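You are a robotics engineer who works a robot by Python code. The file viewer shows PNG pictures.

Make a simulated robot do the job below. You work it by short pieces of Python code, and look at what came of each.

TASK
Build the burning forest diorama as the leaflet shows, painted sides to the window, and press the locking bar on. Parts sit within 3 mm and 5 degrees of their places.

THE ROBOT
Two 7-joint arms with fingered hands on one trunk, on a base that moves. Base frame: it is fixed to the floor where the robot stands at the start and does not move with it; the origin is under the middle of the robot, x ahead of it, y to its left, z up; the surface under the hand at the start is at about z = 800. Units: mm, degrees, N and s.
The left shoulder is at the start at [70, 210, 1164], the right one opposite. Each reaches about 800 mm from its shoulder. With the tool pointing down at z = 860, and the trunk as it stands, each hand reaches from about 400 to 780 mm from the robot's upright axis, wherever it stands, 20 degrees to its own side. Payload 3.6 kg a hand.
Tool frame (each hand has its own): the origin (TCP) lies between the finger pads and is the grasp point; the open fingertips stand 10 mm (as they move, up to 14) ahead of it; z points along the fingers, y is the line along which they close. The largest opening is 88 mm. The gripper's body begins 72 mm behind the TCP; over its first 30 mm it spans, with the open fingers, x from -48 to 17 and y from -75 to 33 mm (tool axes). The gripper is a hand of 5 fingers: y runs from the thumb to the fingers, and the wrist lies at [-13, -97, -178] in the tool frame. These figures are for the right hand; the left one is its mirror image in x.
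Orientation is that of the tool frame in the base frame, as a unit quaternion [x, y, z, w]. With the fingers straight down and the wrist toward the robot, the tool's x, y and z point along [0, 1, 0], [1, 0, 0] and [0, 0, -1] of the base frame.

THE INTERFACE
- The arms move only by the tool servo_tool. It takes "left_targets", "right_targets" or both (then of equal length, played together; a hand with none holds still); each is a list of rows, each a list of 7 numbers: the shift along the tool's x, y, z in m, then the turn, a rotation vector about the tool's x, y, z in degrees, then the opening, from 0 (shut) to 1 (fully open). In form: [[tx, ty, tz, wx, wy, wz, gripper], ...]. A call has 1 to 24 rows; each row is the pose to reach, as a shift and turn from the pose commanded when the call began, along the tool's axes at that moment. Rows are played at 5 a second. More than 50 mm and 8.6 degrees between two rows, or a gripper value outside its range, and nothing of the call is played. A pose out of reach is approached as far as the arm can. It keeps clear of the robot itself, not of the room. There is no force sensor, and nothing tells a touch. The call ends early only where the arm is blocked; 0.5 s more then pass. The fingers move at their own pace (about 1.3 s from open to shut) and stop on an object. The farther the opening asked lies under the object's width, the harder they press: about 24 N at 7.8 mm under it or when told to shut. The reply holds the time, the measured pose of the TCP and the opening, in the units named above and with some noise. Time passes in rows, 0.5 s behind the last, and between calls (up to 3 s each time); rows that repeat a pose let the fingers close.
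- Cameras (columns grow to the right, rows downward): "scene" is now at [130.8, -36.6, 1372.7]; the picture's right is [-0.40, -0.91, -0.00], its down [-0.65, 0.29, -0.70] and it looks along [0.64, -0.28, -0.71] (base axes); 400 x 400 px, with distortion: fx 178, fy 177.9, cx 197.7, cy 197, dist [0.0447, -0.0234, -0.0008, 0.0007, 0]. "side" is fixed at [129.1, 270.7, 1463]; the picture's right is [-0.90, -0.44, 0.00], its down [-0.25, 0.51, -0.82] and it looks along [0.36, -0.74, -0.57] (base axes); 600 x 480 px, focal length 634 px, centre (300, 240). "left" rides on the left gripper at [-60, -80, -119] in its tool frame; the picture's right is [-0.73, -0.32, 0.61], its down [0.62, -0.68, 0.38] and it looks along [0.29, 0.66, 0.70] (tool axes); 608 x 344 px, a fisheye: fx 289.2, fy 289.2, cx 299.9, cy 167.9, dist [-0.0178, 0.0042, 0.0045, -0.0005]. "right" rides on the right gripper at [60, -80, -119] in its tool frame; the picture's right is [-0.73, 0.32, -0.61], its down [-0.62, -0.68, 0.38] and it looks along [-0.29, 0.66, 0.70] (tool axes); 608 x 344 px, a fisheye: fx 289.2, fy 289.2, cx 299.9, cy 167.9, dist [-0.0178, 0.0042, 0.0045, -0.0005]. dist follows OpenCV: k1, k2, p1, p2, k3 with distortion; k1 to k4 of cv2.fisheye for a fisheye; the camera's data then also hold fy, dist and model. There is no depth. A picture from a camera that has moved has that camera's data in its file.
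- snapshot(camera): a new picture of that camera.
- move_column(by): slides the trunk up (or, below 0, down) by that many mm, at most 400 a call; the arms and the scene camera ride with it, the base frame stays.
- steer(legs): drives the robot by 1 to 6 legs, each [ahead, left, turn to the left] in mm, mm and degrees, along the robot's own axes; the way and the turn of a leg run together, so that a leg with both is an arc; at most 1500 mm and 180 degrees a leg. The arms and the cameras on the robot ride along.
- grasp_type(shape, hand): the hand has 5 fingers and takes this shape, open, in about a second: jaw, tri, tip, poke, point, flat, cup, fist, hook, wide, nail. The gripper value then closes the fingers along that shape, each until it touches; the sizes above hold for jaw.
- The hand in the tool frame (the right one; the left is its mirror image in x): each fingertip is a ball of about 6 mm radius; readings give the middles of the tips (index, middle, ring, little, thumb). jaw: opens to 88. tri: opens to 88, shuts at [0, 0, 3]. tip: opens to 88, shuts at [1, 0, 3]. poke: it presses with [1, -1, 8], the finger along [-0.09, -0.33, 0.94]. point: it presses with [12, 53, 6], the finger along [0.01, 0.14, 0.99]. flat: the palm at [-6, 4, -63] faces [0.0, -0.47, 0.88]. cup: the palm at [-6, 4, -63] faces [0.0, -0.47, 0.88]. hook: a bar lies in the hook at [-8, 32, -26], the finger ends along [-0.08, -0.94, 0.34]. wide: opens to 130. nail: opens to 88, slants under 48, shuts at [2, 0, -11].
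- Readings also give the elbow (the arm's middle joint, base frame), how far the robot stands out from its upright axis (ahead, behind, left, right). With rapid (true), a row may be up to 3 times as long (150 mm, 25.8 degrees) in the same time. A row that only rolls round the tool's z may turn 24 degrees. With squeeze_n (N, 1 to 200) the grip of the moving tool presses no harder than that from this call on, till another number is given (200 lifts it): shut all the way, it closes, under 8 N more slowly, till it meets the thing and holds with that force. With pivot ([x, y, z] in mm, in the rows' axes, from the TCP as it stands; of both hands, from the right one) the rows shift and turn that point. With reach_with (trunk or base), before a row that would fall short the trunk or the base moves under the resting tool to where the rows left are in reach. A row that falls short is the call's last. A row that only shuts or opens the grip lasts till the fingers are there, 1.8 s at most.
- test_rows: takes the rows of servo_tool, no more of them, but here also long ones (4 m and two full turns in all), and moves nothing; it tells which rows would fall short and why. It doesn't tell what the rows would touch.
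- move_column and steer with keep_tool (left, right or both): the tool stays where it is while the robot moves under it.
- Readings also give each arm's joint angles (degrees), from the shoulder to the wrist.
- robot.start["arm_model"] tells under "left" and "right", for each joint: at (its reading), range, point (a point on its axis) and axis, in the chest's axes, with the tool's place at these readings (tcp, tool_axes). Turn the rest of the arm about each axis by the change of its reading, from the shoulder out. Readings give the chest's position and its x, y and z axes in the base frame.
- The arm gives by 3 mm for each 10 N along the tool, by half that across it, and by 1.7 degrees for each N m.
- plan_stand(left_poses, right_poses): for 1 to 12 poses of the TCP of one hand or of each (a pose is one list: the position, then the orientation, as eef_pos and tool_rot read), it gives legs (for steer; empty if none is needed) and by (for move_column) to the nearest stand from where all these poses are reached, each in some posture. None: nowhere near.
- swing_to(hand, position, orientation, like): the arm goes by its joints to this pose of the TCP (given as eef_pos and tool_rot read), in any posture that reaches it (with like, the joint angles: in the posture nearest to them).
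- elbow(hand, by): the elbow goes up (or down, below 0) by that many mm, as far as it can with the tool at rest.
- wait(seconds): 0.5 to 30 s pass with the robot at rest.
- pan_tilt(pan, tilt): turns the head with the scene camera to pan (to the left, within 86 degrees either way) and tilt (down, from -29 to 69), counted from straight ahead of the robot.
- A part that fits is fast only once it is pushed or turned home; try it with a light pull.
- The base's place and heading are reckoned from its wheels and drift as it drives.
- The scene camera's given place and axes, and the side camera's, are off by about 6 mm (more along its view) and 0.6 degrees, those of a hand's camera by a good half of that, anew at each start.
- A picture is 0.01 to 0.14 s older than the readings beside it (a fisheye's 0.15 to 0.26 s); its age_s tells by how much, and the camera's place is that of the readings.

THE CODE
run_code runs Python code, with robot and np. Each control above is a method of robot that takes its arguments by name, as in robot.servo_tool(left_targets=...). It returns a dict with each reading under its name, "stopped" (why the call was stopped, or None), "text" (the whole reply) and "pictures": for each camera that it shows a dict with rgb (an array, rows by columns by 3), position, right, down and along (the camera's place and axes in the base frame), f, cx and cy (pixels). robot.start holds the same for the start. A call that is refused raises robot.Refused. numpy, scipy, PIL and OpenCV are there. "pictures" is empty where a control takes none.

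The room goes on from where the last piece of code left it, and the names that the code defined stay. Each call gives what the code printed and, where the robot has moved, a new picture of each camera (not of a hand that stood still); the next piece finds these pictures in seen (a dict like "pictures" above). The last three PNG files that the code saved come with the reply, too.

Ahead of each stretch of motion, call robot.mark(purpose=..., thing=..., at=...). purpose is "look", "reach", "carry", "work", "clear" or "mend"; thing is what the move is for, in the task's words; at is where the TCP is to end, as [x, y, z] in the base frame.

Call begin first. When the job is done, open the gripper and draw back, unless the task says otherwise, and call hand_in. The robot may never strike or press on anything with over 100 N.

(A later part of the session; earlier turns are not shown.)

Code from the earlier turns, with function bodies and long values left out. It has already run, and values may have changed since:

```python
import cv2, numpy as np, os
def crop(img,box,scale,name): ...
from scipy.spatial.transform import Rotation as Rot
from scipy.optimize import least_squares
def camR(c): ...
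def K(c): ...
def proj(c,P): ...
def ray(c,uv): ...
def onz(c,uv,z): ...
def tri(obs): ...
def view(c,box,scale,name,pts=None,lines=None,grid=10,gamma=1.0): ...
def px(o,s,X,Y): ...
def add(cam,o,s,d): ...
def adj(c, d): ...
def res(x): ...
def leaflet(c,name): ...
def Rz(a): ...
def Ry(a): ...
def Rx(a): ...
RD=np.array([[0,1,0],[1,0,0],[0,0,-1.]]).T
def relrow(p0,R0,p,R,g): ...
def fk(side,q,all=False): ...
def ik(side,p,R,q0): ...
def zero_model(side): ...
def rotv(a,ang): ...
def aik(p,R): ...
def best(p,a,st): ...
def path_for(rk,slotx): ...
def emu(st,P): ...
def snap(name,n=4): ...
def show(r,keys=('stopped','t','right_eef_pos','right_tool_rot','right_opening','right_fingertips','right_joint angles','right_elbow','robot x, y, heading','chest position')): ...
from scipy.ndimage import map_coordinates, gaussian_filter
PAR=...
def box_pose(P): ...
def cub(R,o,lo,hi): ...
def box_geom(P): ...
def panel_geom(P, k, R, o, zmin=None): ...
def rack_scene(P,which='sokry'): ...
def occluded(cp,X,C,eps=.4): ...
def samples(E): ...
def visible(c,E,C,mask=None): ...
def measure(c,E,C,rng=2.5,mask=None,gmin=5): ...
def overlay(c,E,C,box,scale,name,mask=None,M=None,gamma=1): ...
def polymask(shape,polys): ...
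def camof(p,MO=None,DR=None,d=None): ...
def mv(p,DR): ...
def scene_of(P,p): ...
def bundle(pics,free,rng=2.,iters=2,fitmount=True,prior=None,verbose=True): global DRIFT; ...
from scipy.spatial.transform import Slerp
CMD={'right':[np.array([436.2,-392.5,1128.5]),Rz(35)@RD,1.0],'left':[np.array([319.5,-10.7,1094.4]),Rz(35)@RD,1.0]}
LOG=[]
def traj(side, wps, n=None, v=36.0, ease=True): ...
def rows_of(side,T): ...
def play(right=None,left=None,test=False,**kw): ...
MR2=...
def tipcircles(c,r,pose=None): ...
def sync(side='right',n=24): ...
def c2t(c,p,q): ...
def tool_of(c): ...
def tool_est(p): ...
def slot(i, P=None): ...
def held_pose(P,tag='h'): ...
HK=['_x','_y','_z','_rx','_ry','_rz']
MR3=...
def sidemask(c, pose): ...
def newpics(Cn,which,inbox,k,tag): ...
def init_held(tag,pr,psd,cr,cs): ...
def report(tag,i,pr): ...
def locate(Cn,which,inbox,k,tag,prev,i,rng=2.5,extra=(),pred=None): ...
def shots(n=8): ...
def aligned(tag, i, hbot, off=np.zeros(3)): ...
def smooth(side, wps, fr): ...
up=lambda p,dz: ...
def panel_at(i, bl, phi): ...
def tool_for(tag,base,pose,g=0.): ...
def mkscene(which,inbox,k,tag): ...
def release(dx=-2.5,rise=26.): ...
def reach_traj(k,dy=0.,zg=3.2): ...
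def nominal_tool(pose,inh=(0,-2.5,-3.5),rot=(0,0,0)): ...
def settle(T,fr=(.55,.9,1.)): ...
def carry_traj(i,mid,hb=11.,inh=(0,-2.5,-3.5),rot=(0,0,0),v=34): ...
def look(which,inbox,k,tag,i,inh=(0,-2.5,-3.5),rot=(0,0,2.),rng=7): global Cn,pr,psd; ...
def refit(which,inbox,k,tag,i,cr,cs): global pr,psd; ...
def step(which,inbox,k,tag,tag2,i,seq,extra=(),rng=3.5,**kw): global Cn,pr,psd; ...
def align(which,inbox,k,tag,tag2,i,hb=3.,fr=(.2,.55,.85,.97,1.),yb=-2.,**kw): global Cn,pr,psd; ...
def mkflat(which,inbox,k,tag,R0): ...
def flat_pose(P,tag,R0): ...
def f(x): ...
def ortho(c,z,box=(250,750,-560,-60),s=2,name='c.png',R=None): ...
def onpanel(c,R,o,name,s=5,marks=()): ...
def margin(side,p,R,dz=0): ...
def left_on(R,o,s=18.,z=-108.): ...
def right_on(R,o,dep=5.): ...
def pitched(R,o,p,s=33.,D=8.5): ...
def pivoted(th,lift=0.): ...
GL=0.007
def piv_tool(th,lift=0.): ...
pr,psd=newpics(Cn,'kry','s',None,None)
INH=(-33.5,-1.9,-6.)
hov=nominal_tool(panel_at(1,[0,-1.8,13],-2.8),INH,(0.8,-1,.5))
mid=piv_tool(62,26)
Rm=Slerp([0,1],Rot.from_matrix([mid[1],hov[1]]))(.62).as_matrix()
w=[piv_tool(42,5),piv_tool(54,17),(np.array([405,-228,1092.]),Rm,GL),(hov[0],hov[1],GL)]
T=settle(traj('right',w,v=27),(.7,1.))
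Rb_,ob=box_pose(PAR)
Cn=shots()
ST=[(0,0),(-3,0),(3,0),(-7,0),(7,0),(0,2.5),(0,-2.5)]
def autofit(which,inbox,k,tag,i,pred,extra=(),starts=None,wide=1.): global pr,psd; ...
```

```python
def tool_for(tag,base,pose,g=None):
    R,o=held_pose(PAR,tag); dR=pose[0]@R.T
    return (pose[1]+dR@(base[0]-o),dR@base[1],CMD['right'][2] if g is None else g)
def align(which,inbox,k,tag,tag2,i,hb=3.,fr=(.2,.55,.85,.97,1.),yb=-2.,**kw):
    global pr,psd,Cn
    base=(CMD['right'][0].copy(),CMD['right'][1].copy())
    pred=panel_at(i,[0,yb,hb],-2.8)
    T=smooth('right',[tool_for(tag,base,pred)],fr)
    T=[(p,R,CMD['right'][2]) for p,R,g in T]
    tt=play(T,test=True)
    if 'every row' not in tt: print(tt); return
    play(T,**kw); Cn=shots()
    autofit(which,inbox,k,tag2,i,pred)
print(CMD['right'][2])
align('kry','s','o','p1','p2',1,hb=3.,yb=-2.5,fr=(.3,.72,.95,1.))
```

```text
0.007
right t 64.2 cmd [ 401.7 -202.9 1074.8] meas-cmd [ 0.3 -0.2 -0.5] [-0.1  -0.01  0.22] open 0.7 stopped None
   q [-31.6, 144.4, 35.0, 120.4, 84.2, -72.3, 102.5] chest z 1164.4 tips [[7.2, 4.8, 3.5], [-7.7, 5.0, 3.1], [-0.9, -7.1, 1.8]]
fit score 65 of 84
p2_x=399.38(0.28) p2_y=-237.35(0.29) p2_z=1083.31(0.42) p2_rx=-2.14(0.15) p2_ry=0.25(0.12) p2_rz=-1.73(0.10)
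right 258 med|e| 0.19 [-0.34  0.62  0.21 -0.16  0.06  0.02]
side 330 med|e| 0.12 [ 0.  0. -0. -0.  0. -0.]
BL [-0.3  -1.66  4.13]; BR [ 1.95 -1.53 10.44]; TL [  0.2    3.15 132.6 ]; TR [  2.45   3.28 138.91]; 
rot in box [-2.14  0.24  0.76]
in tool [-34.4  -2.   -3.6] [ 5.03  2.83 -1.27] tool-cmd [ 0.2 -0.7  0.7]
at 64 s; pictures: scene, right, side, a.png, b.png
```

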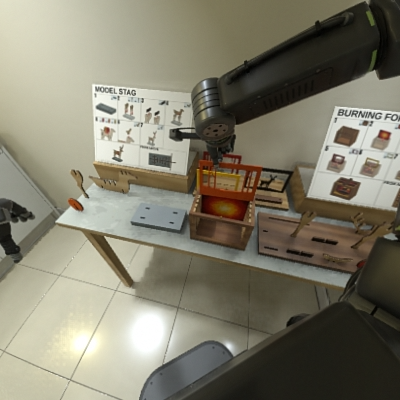

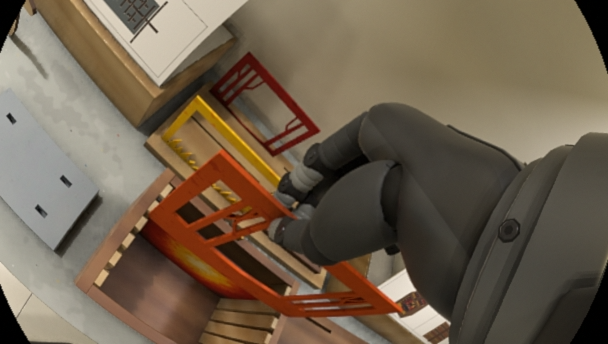

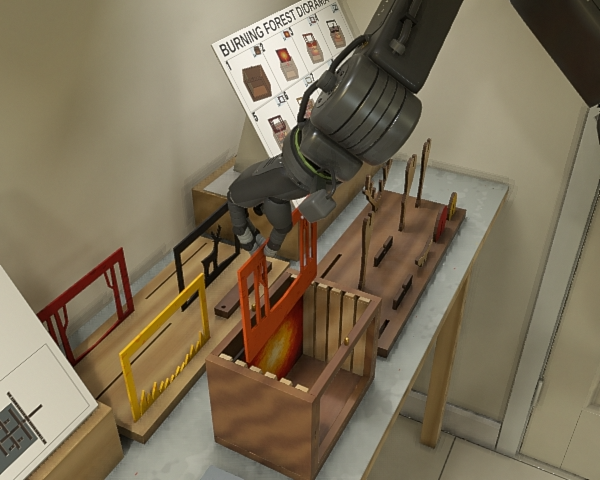

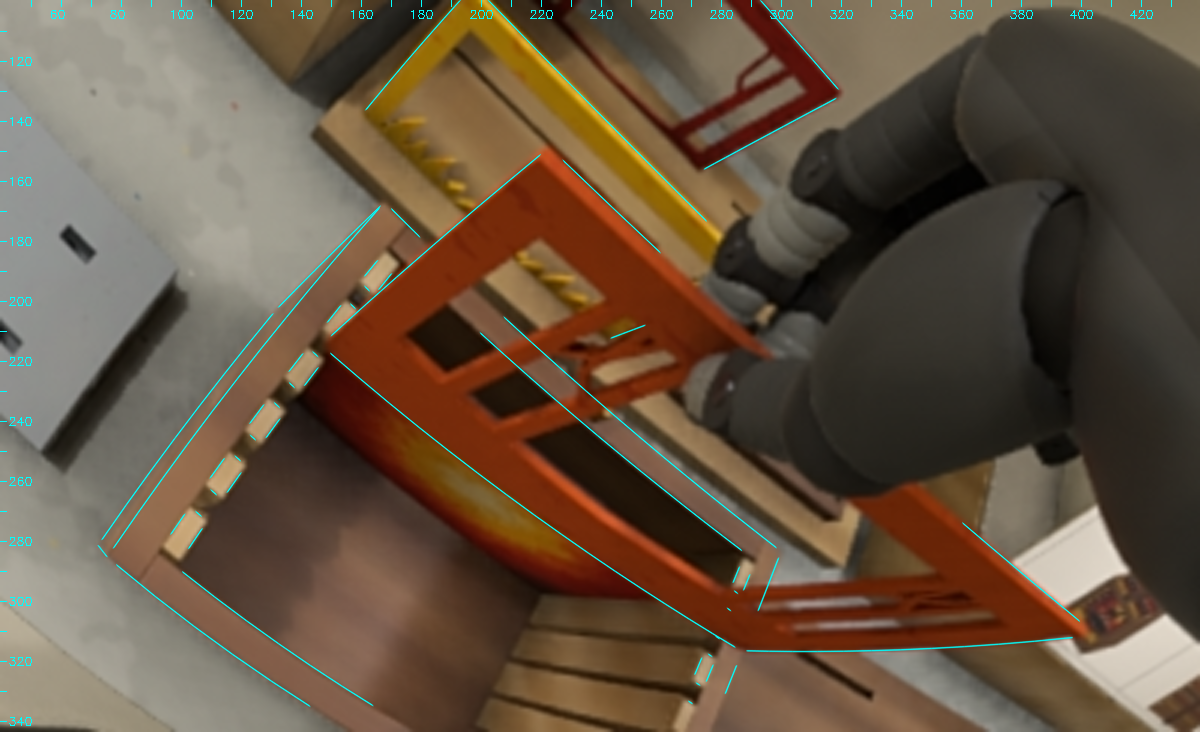

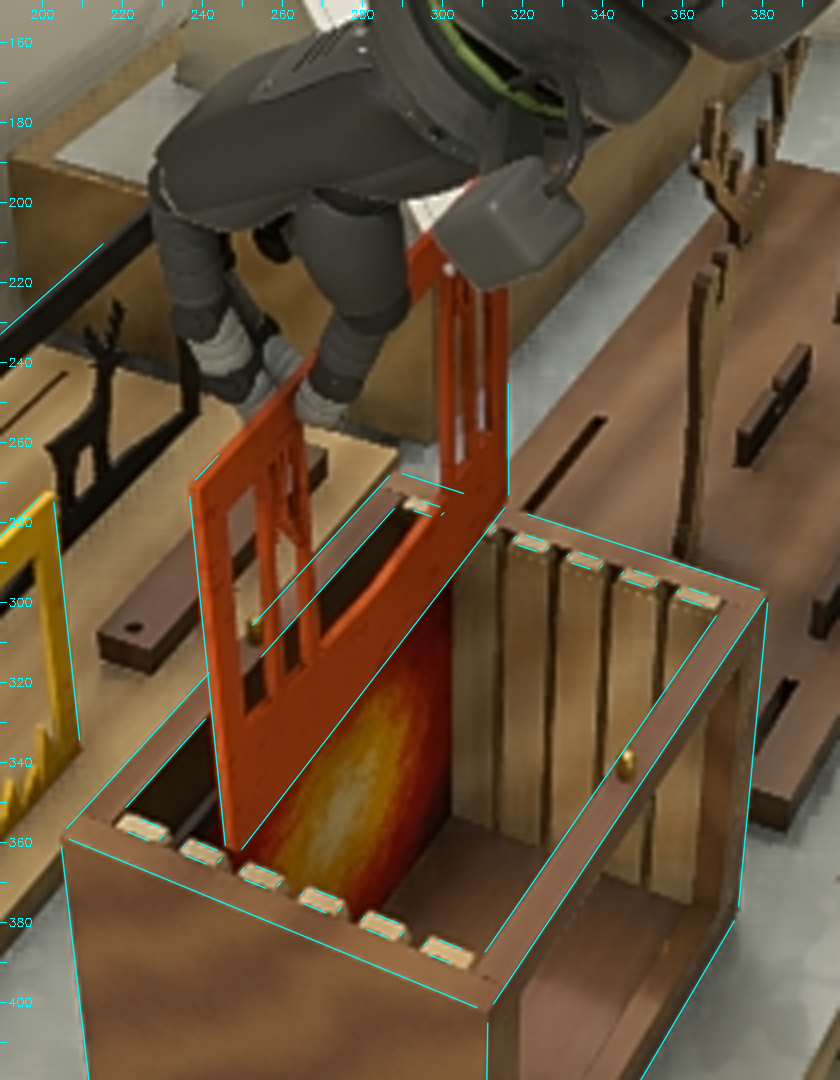

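```python
robot.mark(purpose='carry',thing='orange tree panel',at=[401,-206,948])
step('kry','s','o','p2','p3',1,[([.4,-2.9,1.5],-3.4),([.4,-2.9,-2.5],-3.6),([.4,-1.6,-5],-3.8),([.4,-.6,-5.6],-3.9)])
```

```text
right t 66.0 cmd [ 401.5 -198.1 1066.4] meas-cmd [ 0.1 -0.3 -0.2] [ 0.23 -0.05 -0.1 ] open 0.7 stopped None
   q [-33.5, 146.8, 35.1, 119.4, 84.4, -72.9, 104.2] chest z 1164.4 tips [[7.2, 4.8, 3.5], [-7.7, 5.0, 3.1], [-0.9, -7.1, 1.8]]
fit score 57 of 80
p3_x=398.60(0.29) p3_y=-232.04(0.29) p3_z=1075.23(0.43) p3_rx=-3.72(0.15) p3_ry=0.11(0.13) p3_rz=-2.72(0.10)
right 253 med|e| 0.16 [-0.15 -1.35  0.49 -0.04  0.11  0.03]
side 324 med|e| 0.12 [ 0.  0. -0. -0.  0. -0.]
BL [ 0.39 -0.05 -6.09]; BR [-0.3   0.31  4.86]; TL [  0.66   8.3  122.2 ]; TR [-2.0000e-02  8.6600e+00  1.3315e+02]; 
rot in box [-3.72  0.11 -0.23]
in tool [-34.6  -1.7  -3.3] [ 4.87  3.02 -1.3 ] tool-cmd [-0.1 -0.3  0.5]
at 66 s; pictures: scene, right, side, a.png, b.png
```

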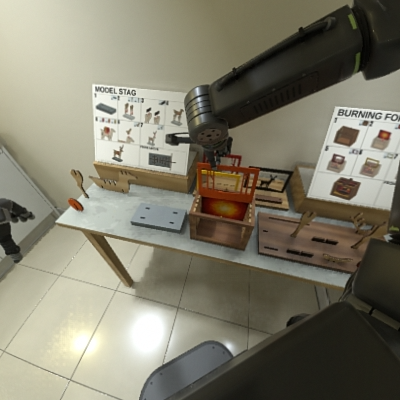

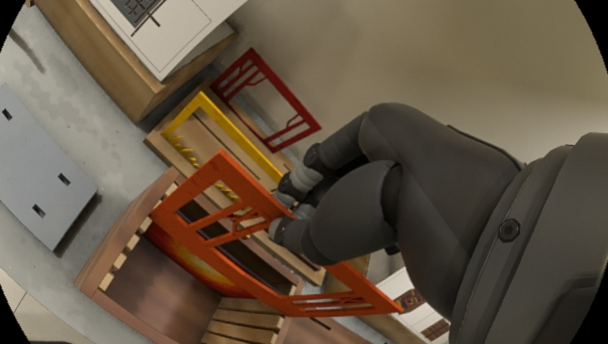

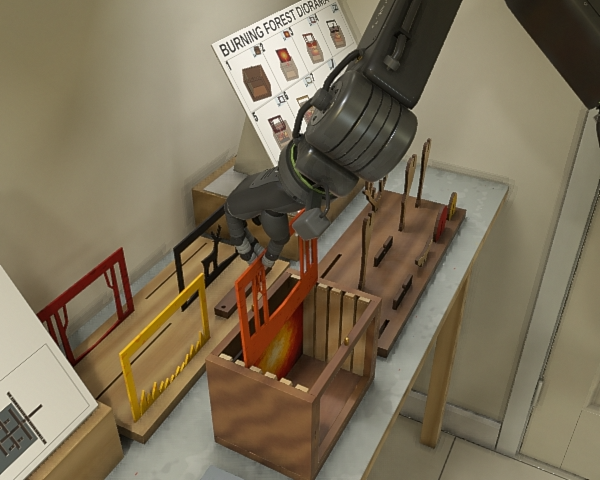

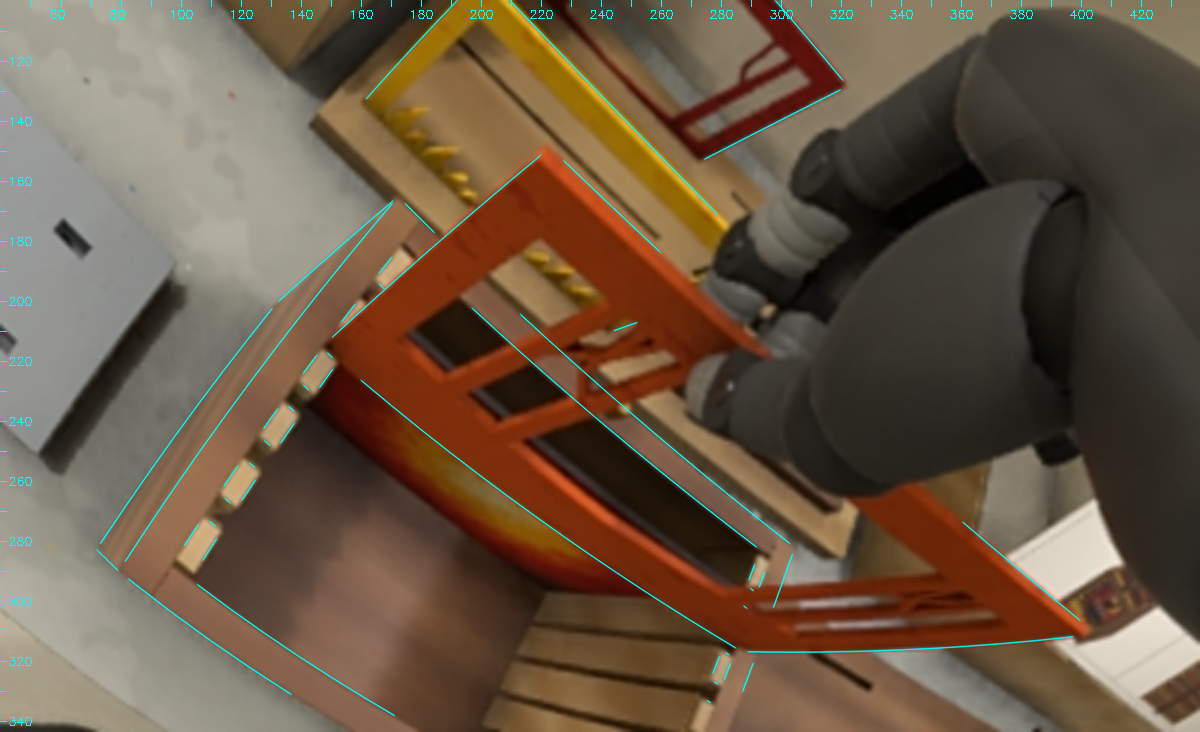

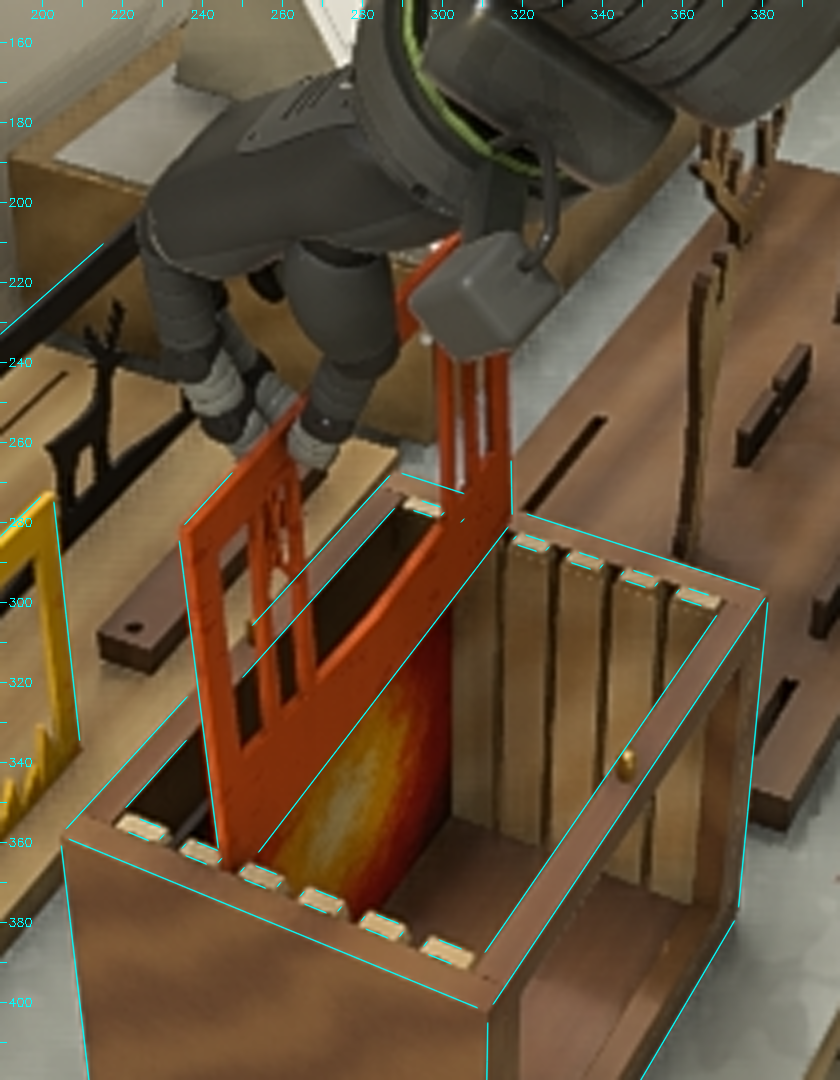

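```python
step('kry','s','o','p3','p4',1,[([.2,.9,-6.8],-3.1),([.1,1.1,-8],-2.2),([0,1.1,-10],-1.3),([0,.7,-14],-.6),([0,.1,-19],-.1),([0,0,-20],0)],extra=['bx','by','byaw'])
```

```text
right t 67.7 cmd [ 400.7 -206.  1049.5] meas-cmd [-0.8 -0.9 -0.1] [-0.01 -0.03 -0.07] open 0.7 stopped None
   q [-33.6, 143.4, 33.0, 123.3, 79.1, -70.2, 108.8] chest z 1164.4 tips [[7.2, 4.8, 3.5], [-7.7, 5.0, 3.1], [-0.9, -7.1, 1.8]]
fit score 49 of 73
p4_x=398.47(0.31) p4_y=-241.60(0.31) p4_z=1055.97(0.46) p4_rx=0.10(0.18) p4_ry=0.27(0.14) p4_rz=-2.39(0.12) bx=379.00(0.08) by=-239.79(0.11) byaw=-2.51(0.05)
right 252 med|e| 0.18 [ 0.92  0.1  -0.33  0.03  0.09 -0.01]
side 330 med|e| 0.11 [ 0.  0.  0. -0. -0. -0.]
BL [ -0.21  -0.73 -20.  ]; BR [  0.15  -0.73 -20.29]; TL [  0.39  -0.95 108.56]; TR [  0.76  -0.95 108.27]; 
rot in box [0.1  0.27 0.12]
in tool [-34.5  -1.7  -3.2] [ 5.18  3.32 -1.26] tool-cmd [ 0.4 -1.6  0.3]
at 68 s; pictures: scene, right, side, a.png, b.png
```

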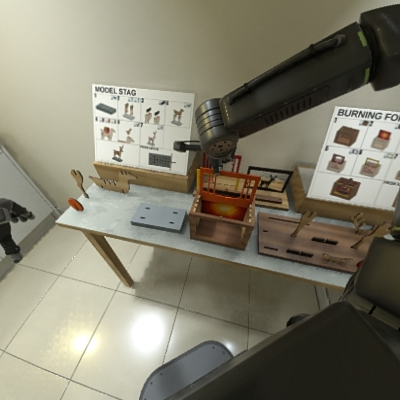

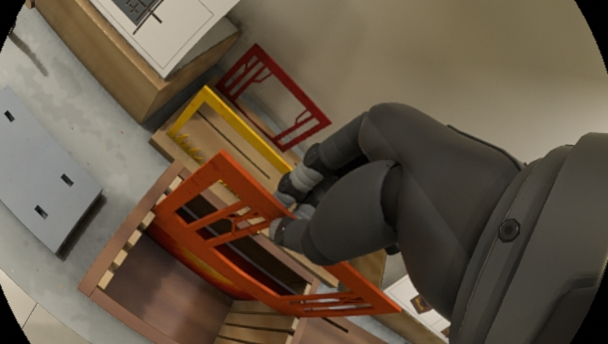

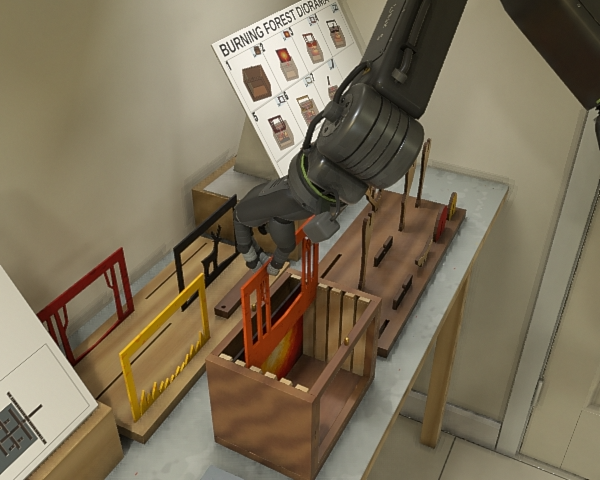

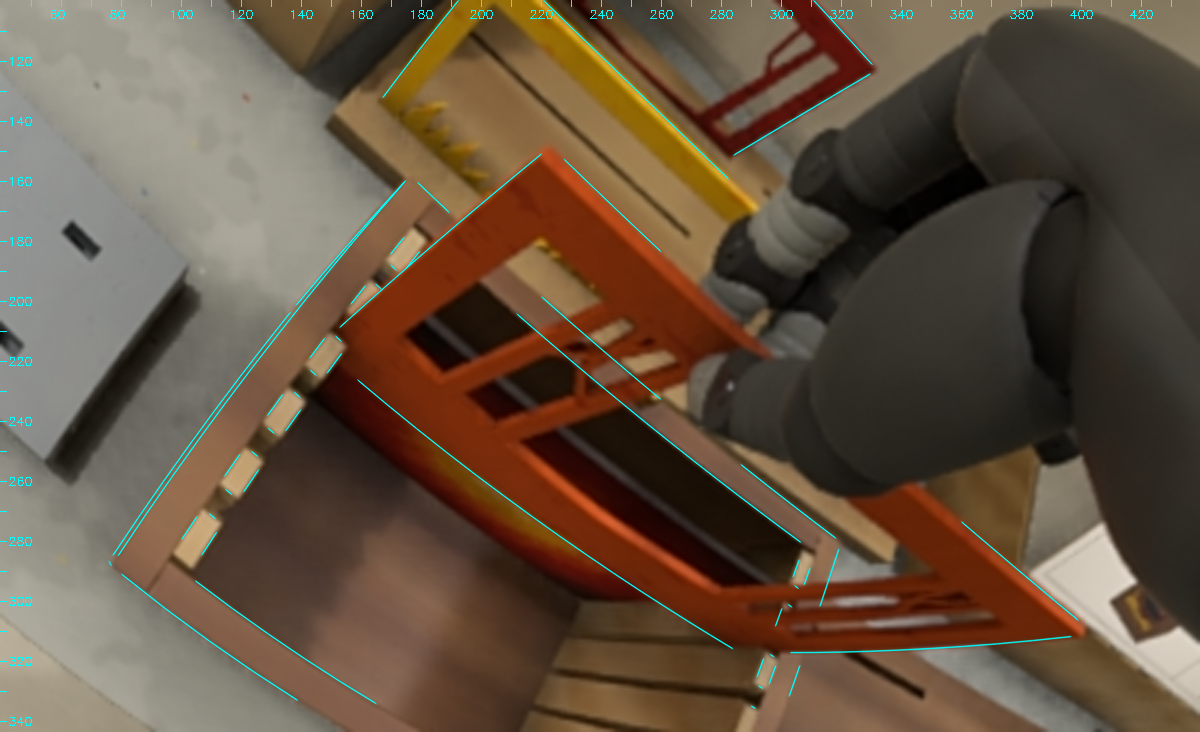

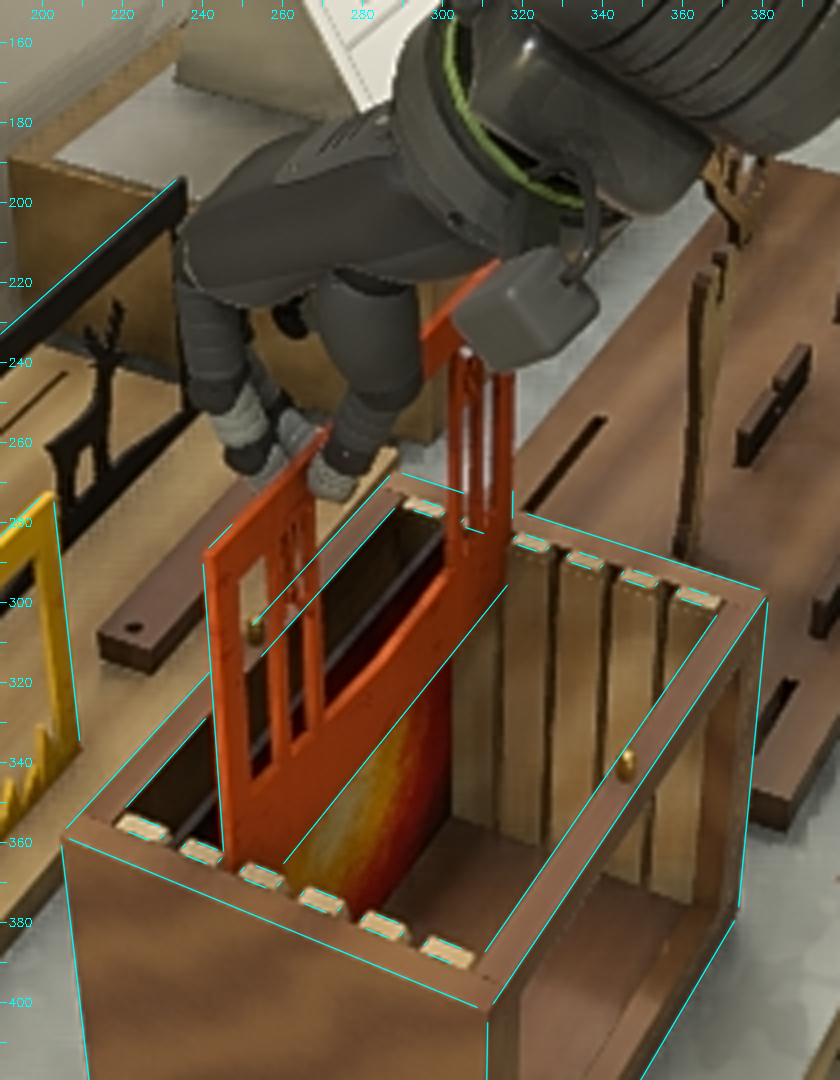

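```python
def slide_down(tag,i,top=6.5,yc=-.3):
    base=(CMD['right'][0].copy(),CMD['right'][1].copy()); g=CMD['right'][2]
    pe=tool_for(tag,base,panel_at(i,[0,yc,top-PAR['PH']],0))
    T=[(p,R,g) for p,R,_ in smooth('right',[pe],[.05,.14,.27,.42,.57,.71,.83,.92,.975,1.])]
    tt=play(T,test=True)
    if 'every row' not in tt: print(tt); return None
    return play(T)
def seatview(which,inbox):
    global Cn,pr,psd
    Cn=shots(); pr,psd=newpics(Cn,which,inbox,None,None); pr['mask']=MR2|MR3
    bundle([pr],[],3,2,fitmount=False,verbose=False); bundle([pr,psd],['bx','by','byaw'],1.5,1,fitmount=False)
    Rb_,_=box_pose(PAR); L=[[],[]]
    for i in range(len(inbox)):
        for j,p in enumerate((pr,psd)):
            for sx in(1.5,-1.5): L[j].append(proj(camof(p),[slot(i)+Rb_@np.array([sx,y,-1.5]) for y in np.linspace(30,84,6)]))
    view(Cn['right'],(40,80,400,344),3,'a.png',lines=L[0]); view(Cn['side'],(200,250,380,410),6,'b.png',lines=L[1])
r=slide_down('p4',1)
if r is not None and not r['stopped'] and abs(LOG[-1][2][2])<3.5:
    robot.mark(purpose='clear',thing='orange tree panel',at=[float(a) for a in CMD['right'][0]+[-1.5,0,26]])
    r=play(release(-1.5)); seatview('kry','so')
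```

```text
right t 70.2 cmd [ 400.2 -205.4  947.5] meas-cmd [-0.1 -0.4 -0.7] [0.1  0.23 0.05] open 0.8 stopped None
   q [-50.7, 144.0, 32.5, 123.9, 62.4, -69.5, 123.1] chest z 1164.4 tips [[7.2, 4.8, 3.5], [-7.7, 5.0, 3.1], [-0.9, -7.1, 1.8]]
right t 71.9 cmd [ 398.7 -205.3  974. ] meas-cmd [ 0.4 -0.8 -0.1] [0.1  0.23 0.05] open 23.1 stopped None
   q [-46.5, 143.0, 33.3, 124.6, 66.3, -70.3, 119.5] chest z 1164.4 tips [[7.2, 16.5, 3.6], [-7.7, 17.7, 2.8], [0.0, -17.5, 2.2]]
bx=378.97(0.09) by=-239.79(0.12) byaw=-2.51(0.05)
right 184 med|e| 0.19 [ 0.83 -0.89  1.01  0.1  -0.02 -0.01]
side 262 med|e| 0.12 [ 0.  0. -0. -0.  0. -0.]
at 72 s; pictures: scene, right, side, a.png, b.png
```

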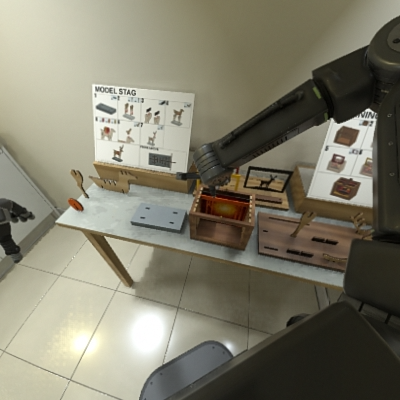

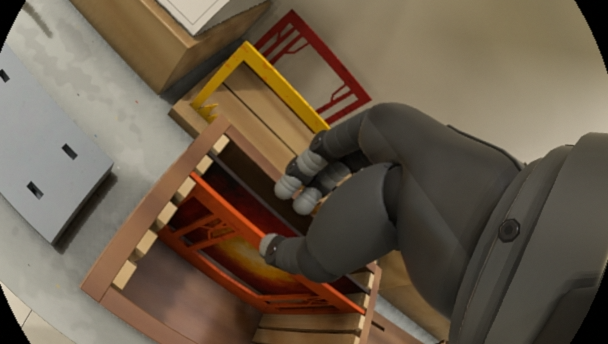

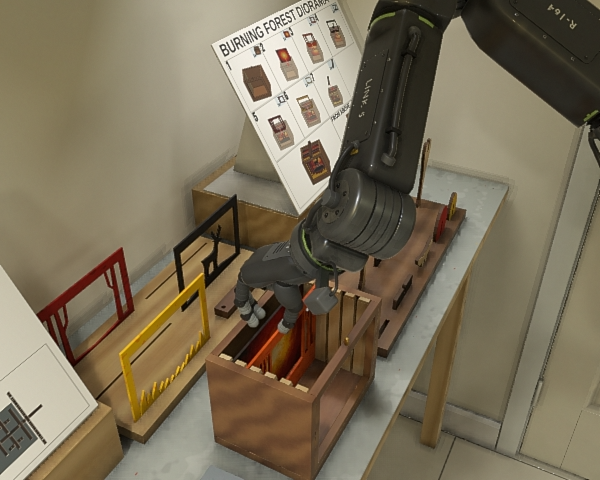

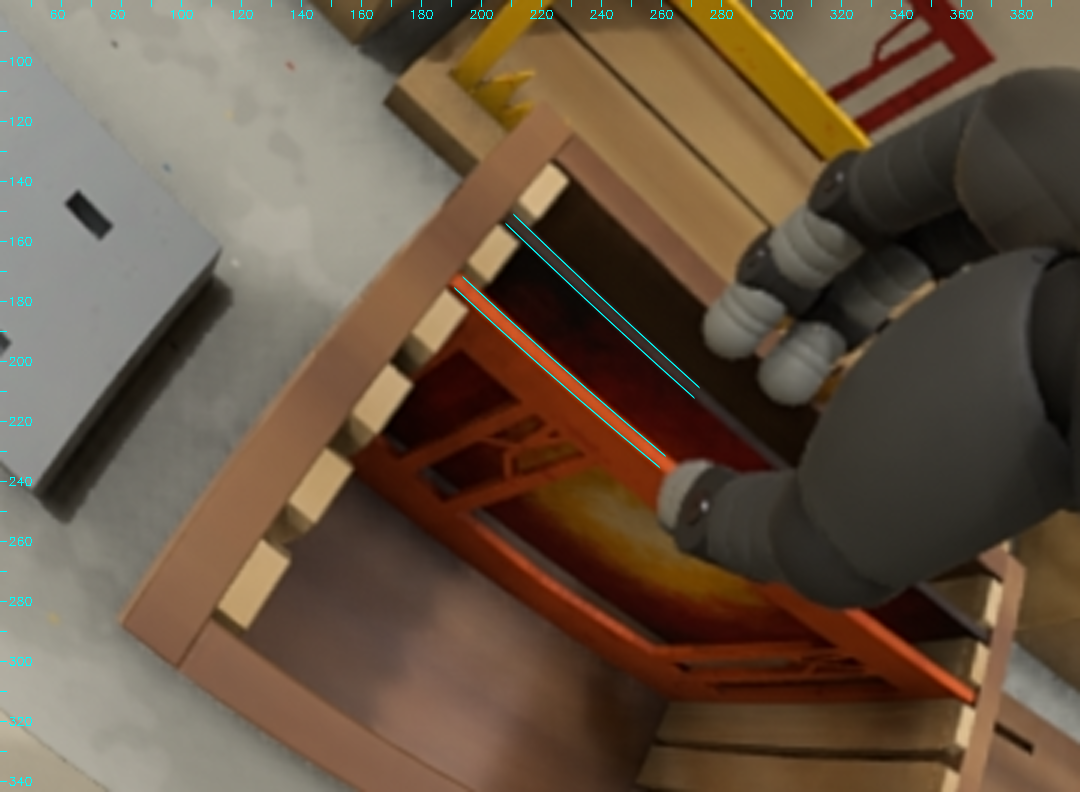

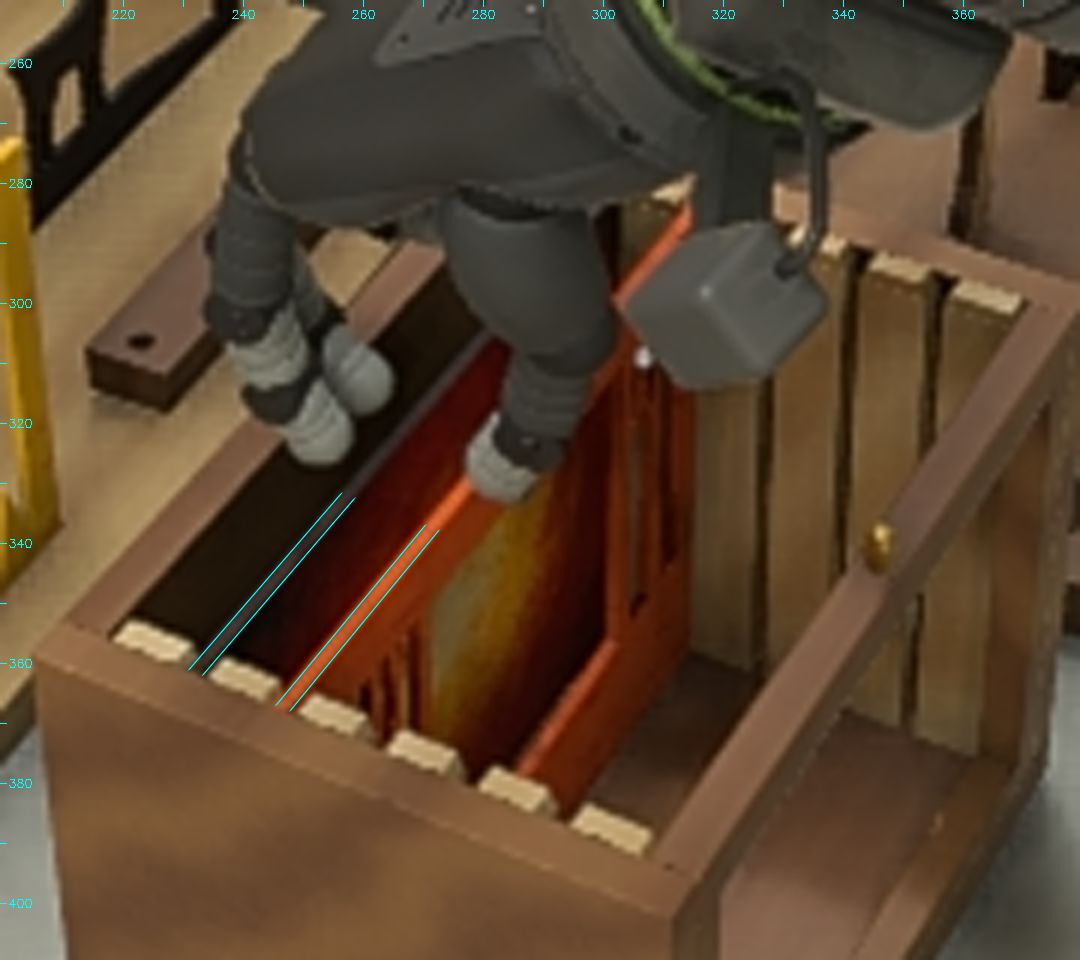

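```python
def reach_traj(k,dy=0.,zg=6.6):
    Rg=Rz(PAR[k+'yaw'])@RD; tg=np.array([PAR[k+'x']+1.8,PAR[k+'y']+dy,PAR['ptop']-zg]); p0=CMD['right'][0]
    d=tg-p0; u=d[:2]/np.linalg.norm(d[:2]); u=np.r_[u,0]
    a=p0+u*40; a[2]=990; b=tg-u*40; b[2]=988
    Rm=Slerp([0,1],Rot.from_matrix([CMD['right'][1],Rg]))(.3).as_matrix()
    T=traj('right',[(a,Rm,.25),(b,Rg,.25),(up(tg-u*3,34),Rg,.25),(up(tg,16),Rg,.2),(tg,Rg,.16)],v=36)
    return T+[(tg,Rg,.16),(tg,Rg,GL)],tg,Rg
def gripcheck(k,which,inbox):
    global Cn,pr,psd
    Cn=shots(); pr,psd=newpics(Cn,which+k,inbox,None,None); sv={q:PAR[q] for q in(k+'x',k+'y',k+'yaw')}
    bundle([pr,psd],list(sv),4,2,fitmount=False,verbose=False); bundle([pr,psd],list(sv),1.5,1,fitmount=False)
    te,Re=tool_est(pr); print('top middle in tool',np.round(Re.T@(np.array([PAR[k+'x'],PAR[k+'y'],PAR['ptop']])-te),1)); PAR.update(sv)
    view(Cn['right'],(100,80,420,344),3,'a.png'); view(Cn['right'],(240,160,340,270),9,'c.png')
T,tg,Rg=reach_traj('k'); print(np.round([t[0] for t in T]))
tt=play(T,test=True); print(tt)
if 'every row' in tt:
    robot.mark(purpose='reach',thing='black deer panel',at=[float(a) for a in tg])
    r=play(T,squeeze_n=7); gripcheck('k','ry','so')
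```

```text
[[ 403. -210.  977.]
 [ 415. -220.  986.]
 [ 435. -239.  990.]
 [ 459. -261.  990.]
 [ 484. -284.  990.]
 [ 508. -306.  990.]
 [ 533. -329.  989.]
 [ 557. -351.  989.]
 [ 580. -372.  988.]
 [ 604. -394.  978.]
 [ 614. -403.  955.]
 [ 614. -404.  938.]
 [ 614. -404.  931.]
 [ 614. -404.  931.]
 [ 614. -404.  931.]]
every row is in reach
right 
right t 77.3 cmd [ 614.  -403.8  931.2] meas-cmd [-0.4 -1.3  0. ] [0.   0.16 0.05] open 0.0 stopped None
   q [-48.4, 116.6, 19.2, 84.9, 74.0, -37.6, 66.1] chest z 1164.5 tips [[6.6, 2.4, 3.7], [-8.4, 4.6, 3.0], [0.3, -7.9, 2.6]]
kx=609.96(0.22) ky=-403.70(0.26) kyaw=-0.10(0.15)
right 59 med|e| 0.21 [ 0.84 -0.52 -1.37 -0.05 -0.08 -0.01]
side 310 med|e| 0.11 [ 0.  0.  0. -0.  0. -0.]
top middle in tool [ 0.6 -3.1 -6.5]
at 77 s; pictures: scene, right, side, a.png, c.png
```

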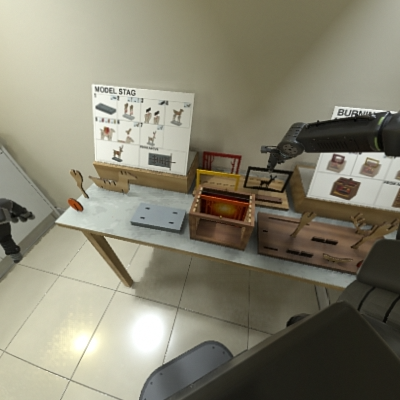

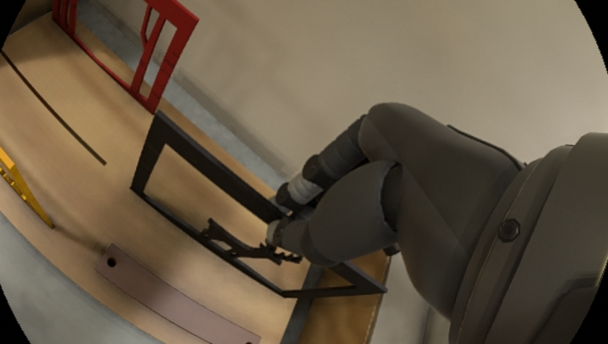

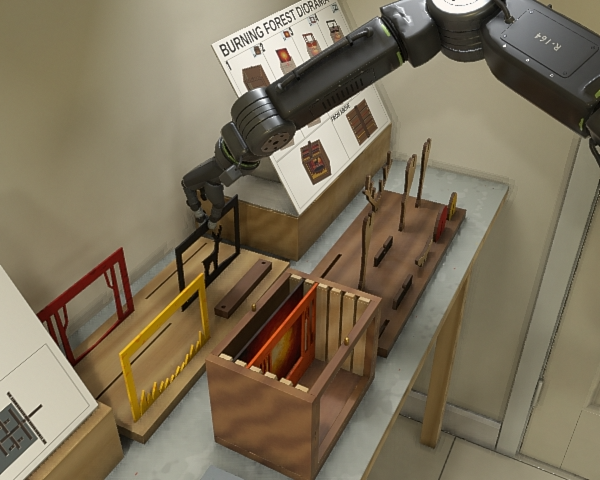

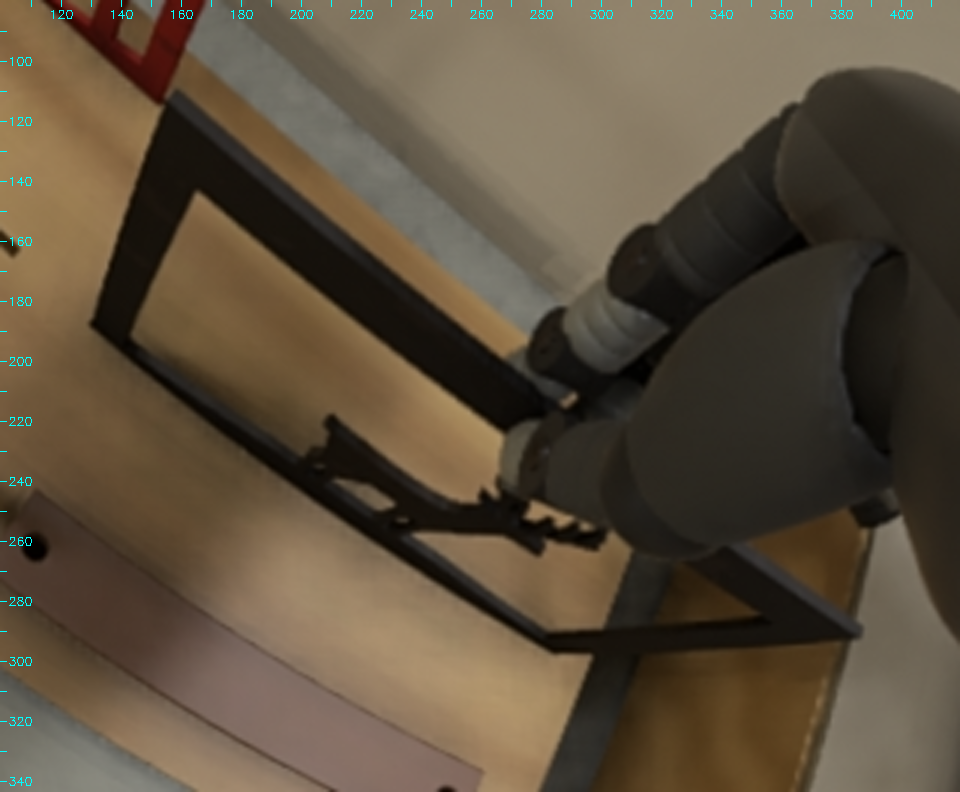

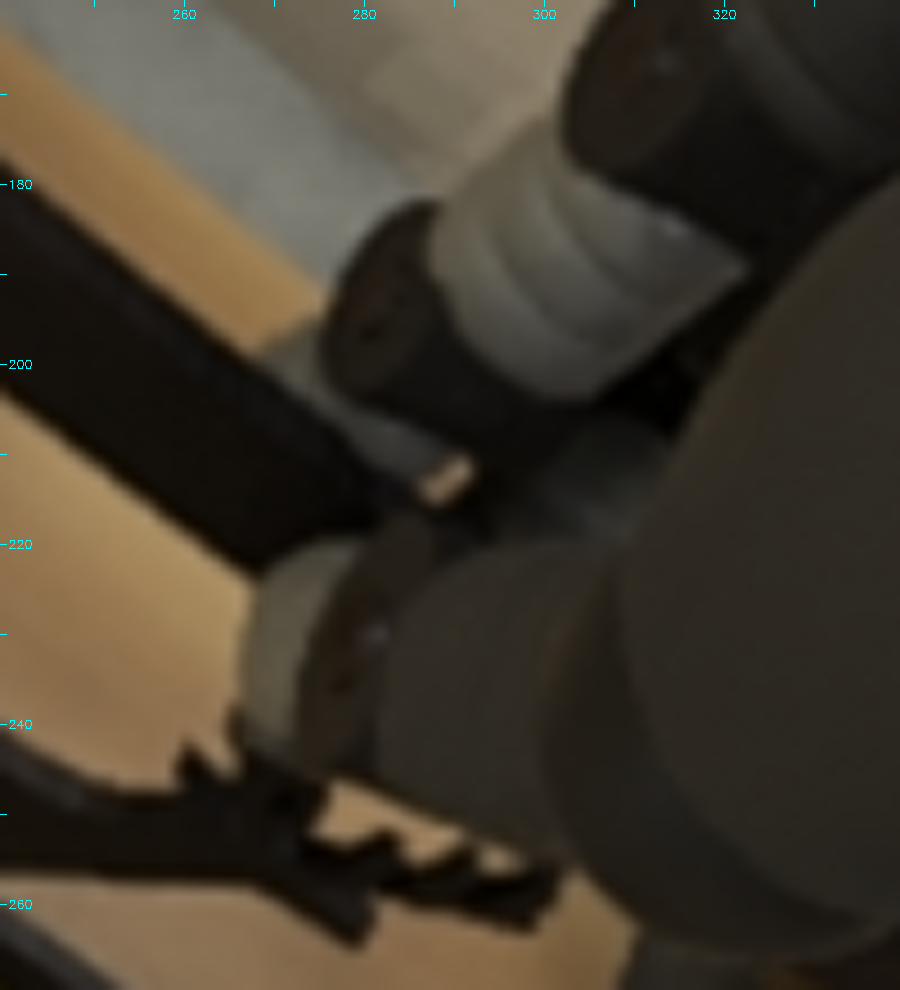

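```python
def carry_traj(i,mid,hb=11.,inh=(0,-2.2,-6.3),rot=(0,0,0),v=34):
    pe,Re_=nominal_tool(panel_at(i,[0,-2,hb],-2.8),inh,rot); R0=CMD['right'][1]; g=CMD['right'][2]
    w=[(p,R0,g) for p in mid]+[(np.array([465,pe[1]+(mid[-1][1]-pe[1])*.25,1100]),Re_,g),(np.array([pe[0]+20,pe[1],1097]),Re_,g),(pe,Re_,g)]
    T=settle(traj('right',w,v=v),(.7,1.)); p0=CMD['right'][0]
    return [(p0,R0,g),(up(p0,1.5),R0,g)]+[(p,R,g) for p,R,_ in T],pe
p0=CMD['right'][0]
T,pe=carry_traj(2,[up(p0,28),p0+[-14,10,100],np.array([555,-355,1082.])],v=34)
print(len(T),np.round([t[0] for t in T]))
tt=play(T,test=True); print(tt)
if 'every row' in tt:
    robot.mark(purpose='carry',thing='black deer panel',at=[float(pe[0]),float(pe[1]),948])
    r=play(T); Cn=shots()
    autofit('ry','so','k','k1',2,panel_at(2,[0,-2,11],-2.8)); view(Cn['right'],(240,160,340,270),9,'c.png')
```

```text
19 [[ 614. -404.  931.]
 [ 614. -404.  933.]
 [ 614. -404.  937.]
 [ 614. -404.  951.]
 [ 613. -403.  974.]
 [ 608. -399. 1006.]
 [ 599. -393. 1034.]
 [ 583. -380. 1059.]
 [ 562. -361. 1078.]
 [ 541. -341. 1087.]
 [ 520. -318. 1093.]
 [ 498. -293. 1098.]
 [ 473. -272. 1100.]
 [ 447. -254. 1100.]
 [ 418. -239. 1098.]
 [ 398. -236. 1096.]
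 [ 386. -236. 1089.]
 [ 383. -236. 1086.]
 [ 381. -236. 1085.]]
every row is in reach
right 
right t 82.1 cmd [ 381.3 -235.8 1084.8] meas-cmd [-0.9  0.2  0.3] [-0.2   0.19  0.16] open 0.0 stopped None
   q [-23.5, 137.3, 31.5, 127.2, 86.4, -72.1, 103.1] chest z 1162.7 tips [[6.6, 2.4, 3.7], [-8.4, 4.6, 3.0], [0.2, -8.0, 1.5]]
fit score 78 of 91
k1_x=379.46(0.21) k1_y=-234.40(0.29) k1_z=1091.01(0.35) k1_rx=-3.34(0.15) k1_ry=4.36(0.10) k1_rz=2.48(0.09)
right 260 med|e| 0.17 [ 0.68 -1.5   0.74 -0.03 -0.05 -0.02]
side 312 med|e| 0.10 [ 0.  0. -0. -0.  0. -0.]
BL [-16.52  -3.4   10.59]; BR [-1.1  -2.41 20.4 ]; TL [ -7.46   4.91 138.56]; TR [  7.96   5.91 148.37]; 
rot in box [-3.53  4.21  5.12]
in tool [ 1.3 -2.1 -6.5] [-0.53  3.89  5.07] tool-cmd [ 0.1 -0.3 -0.2]
at 82 s; pictures: scene, right, side, a.png, b.png, c.png
```

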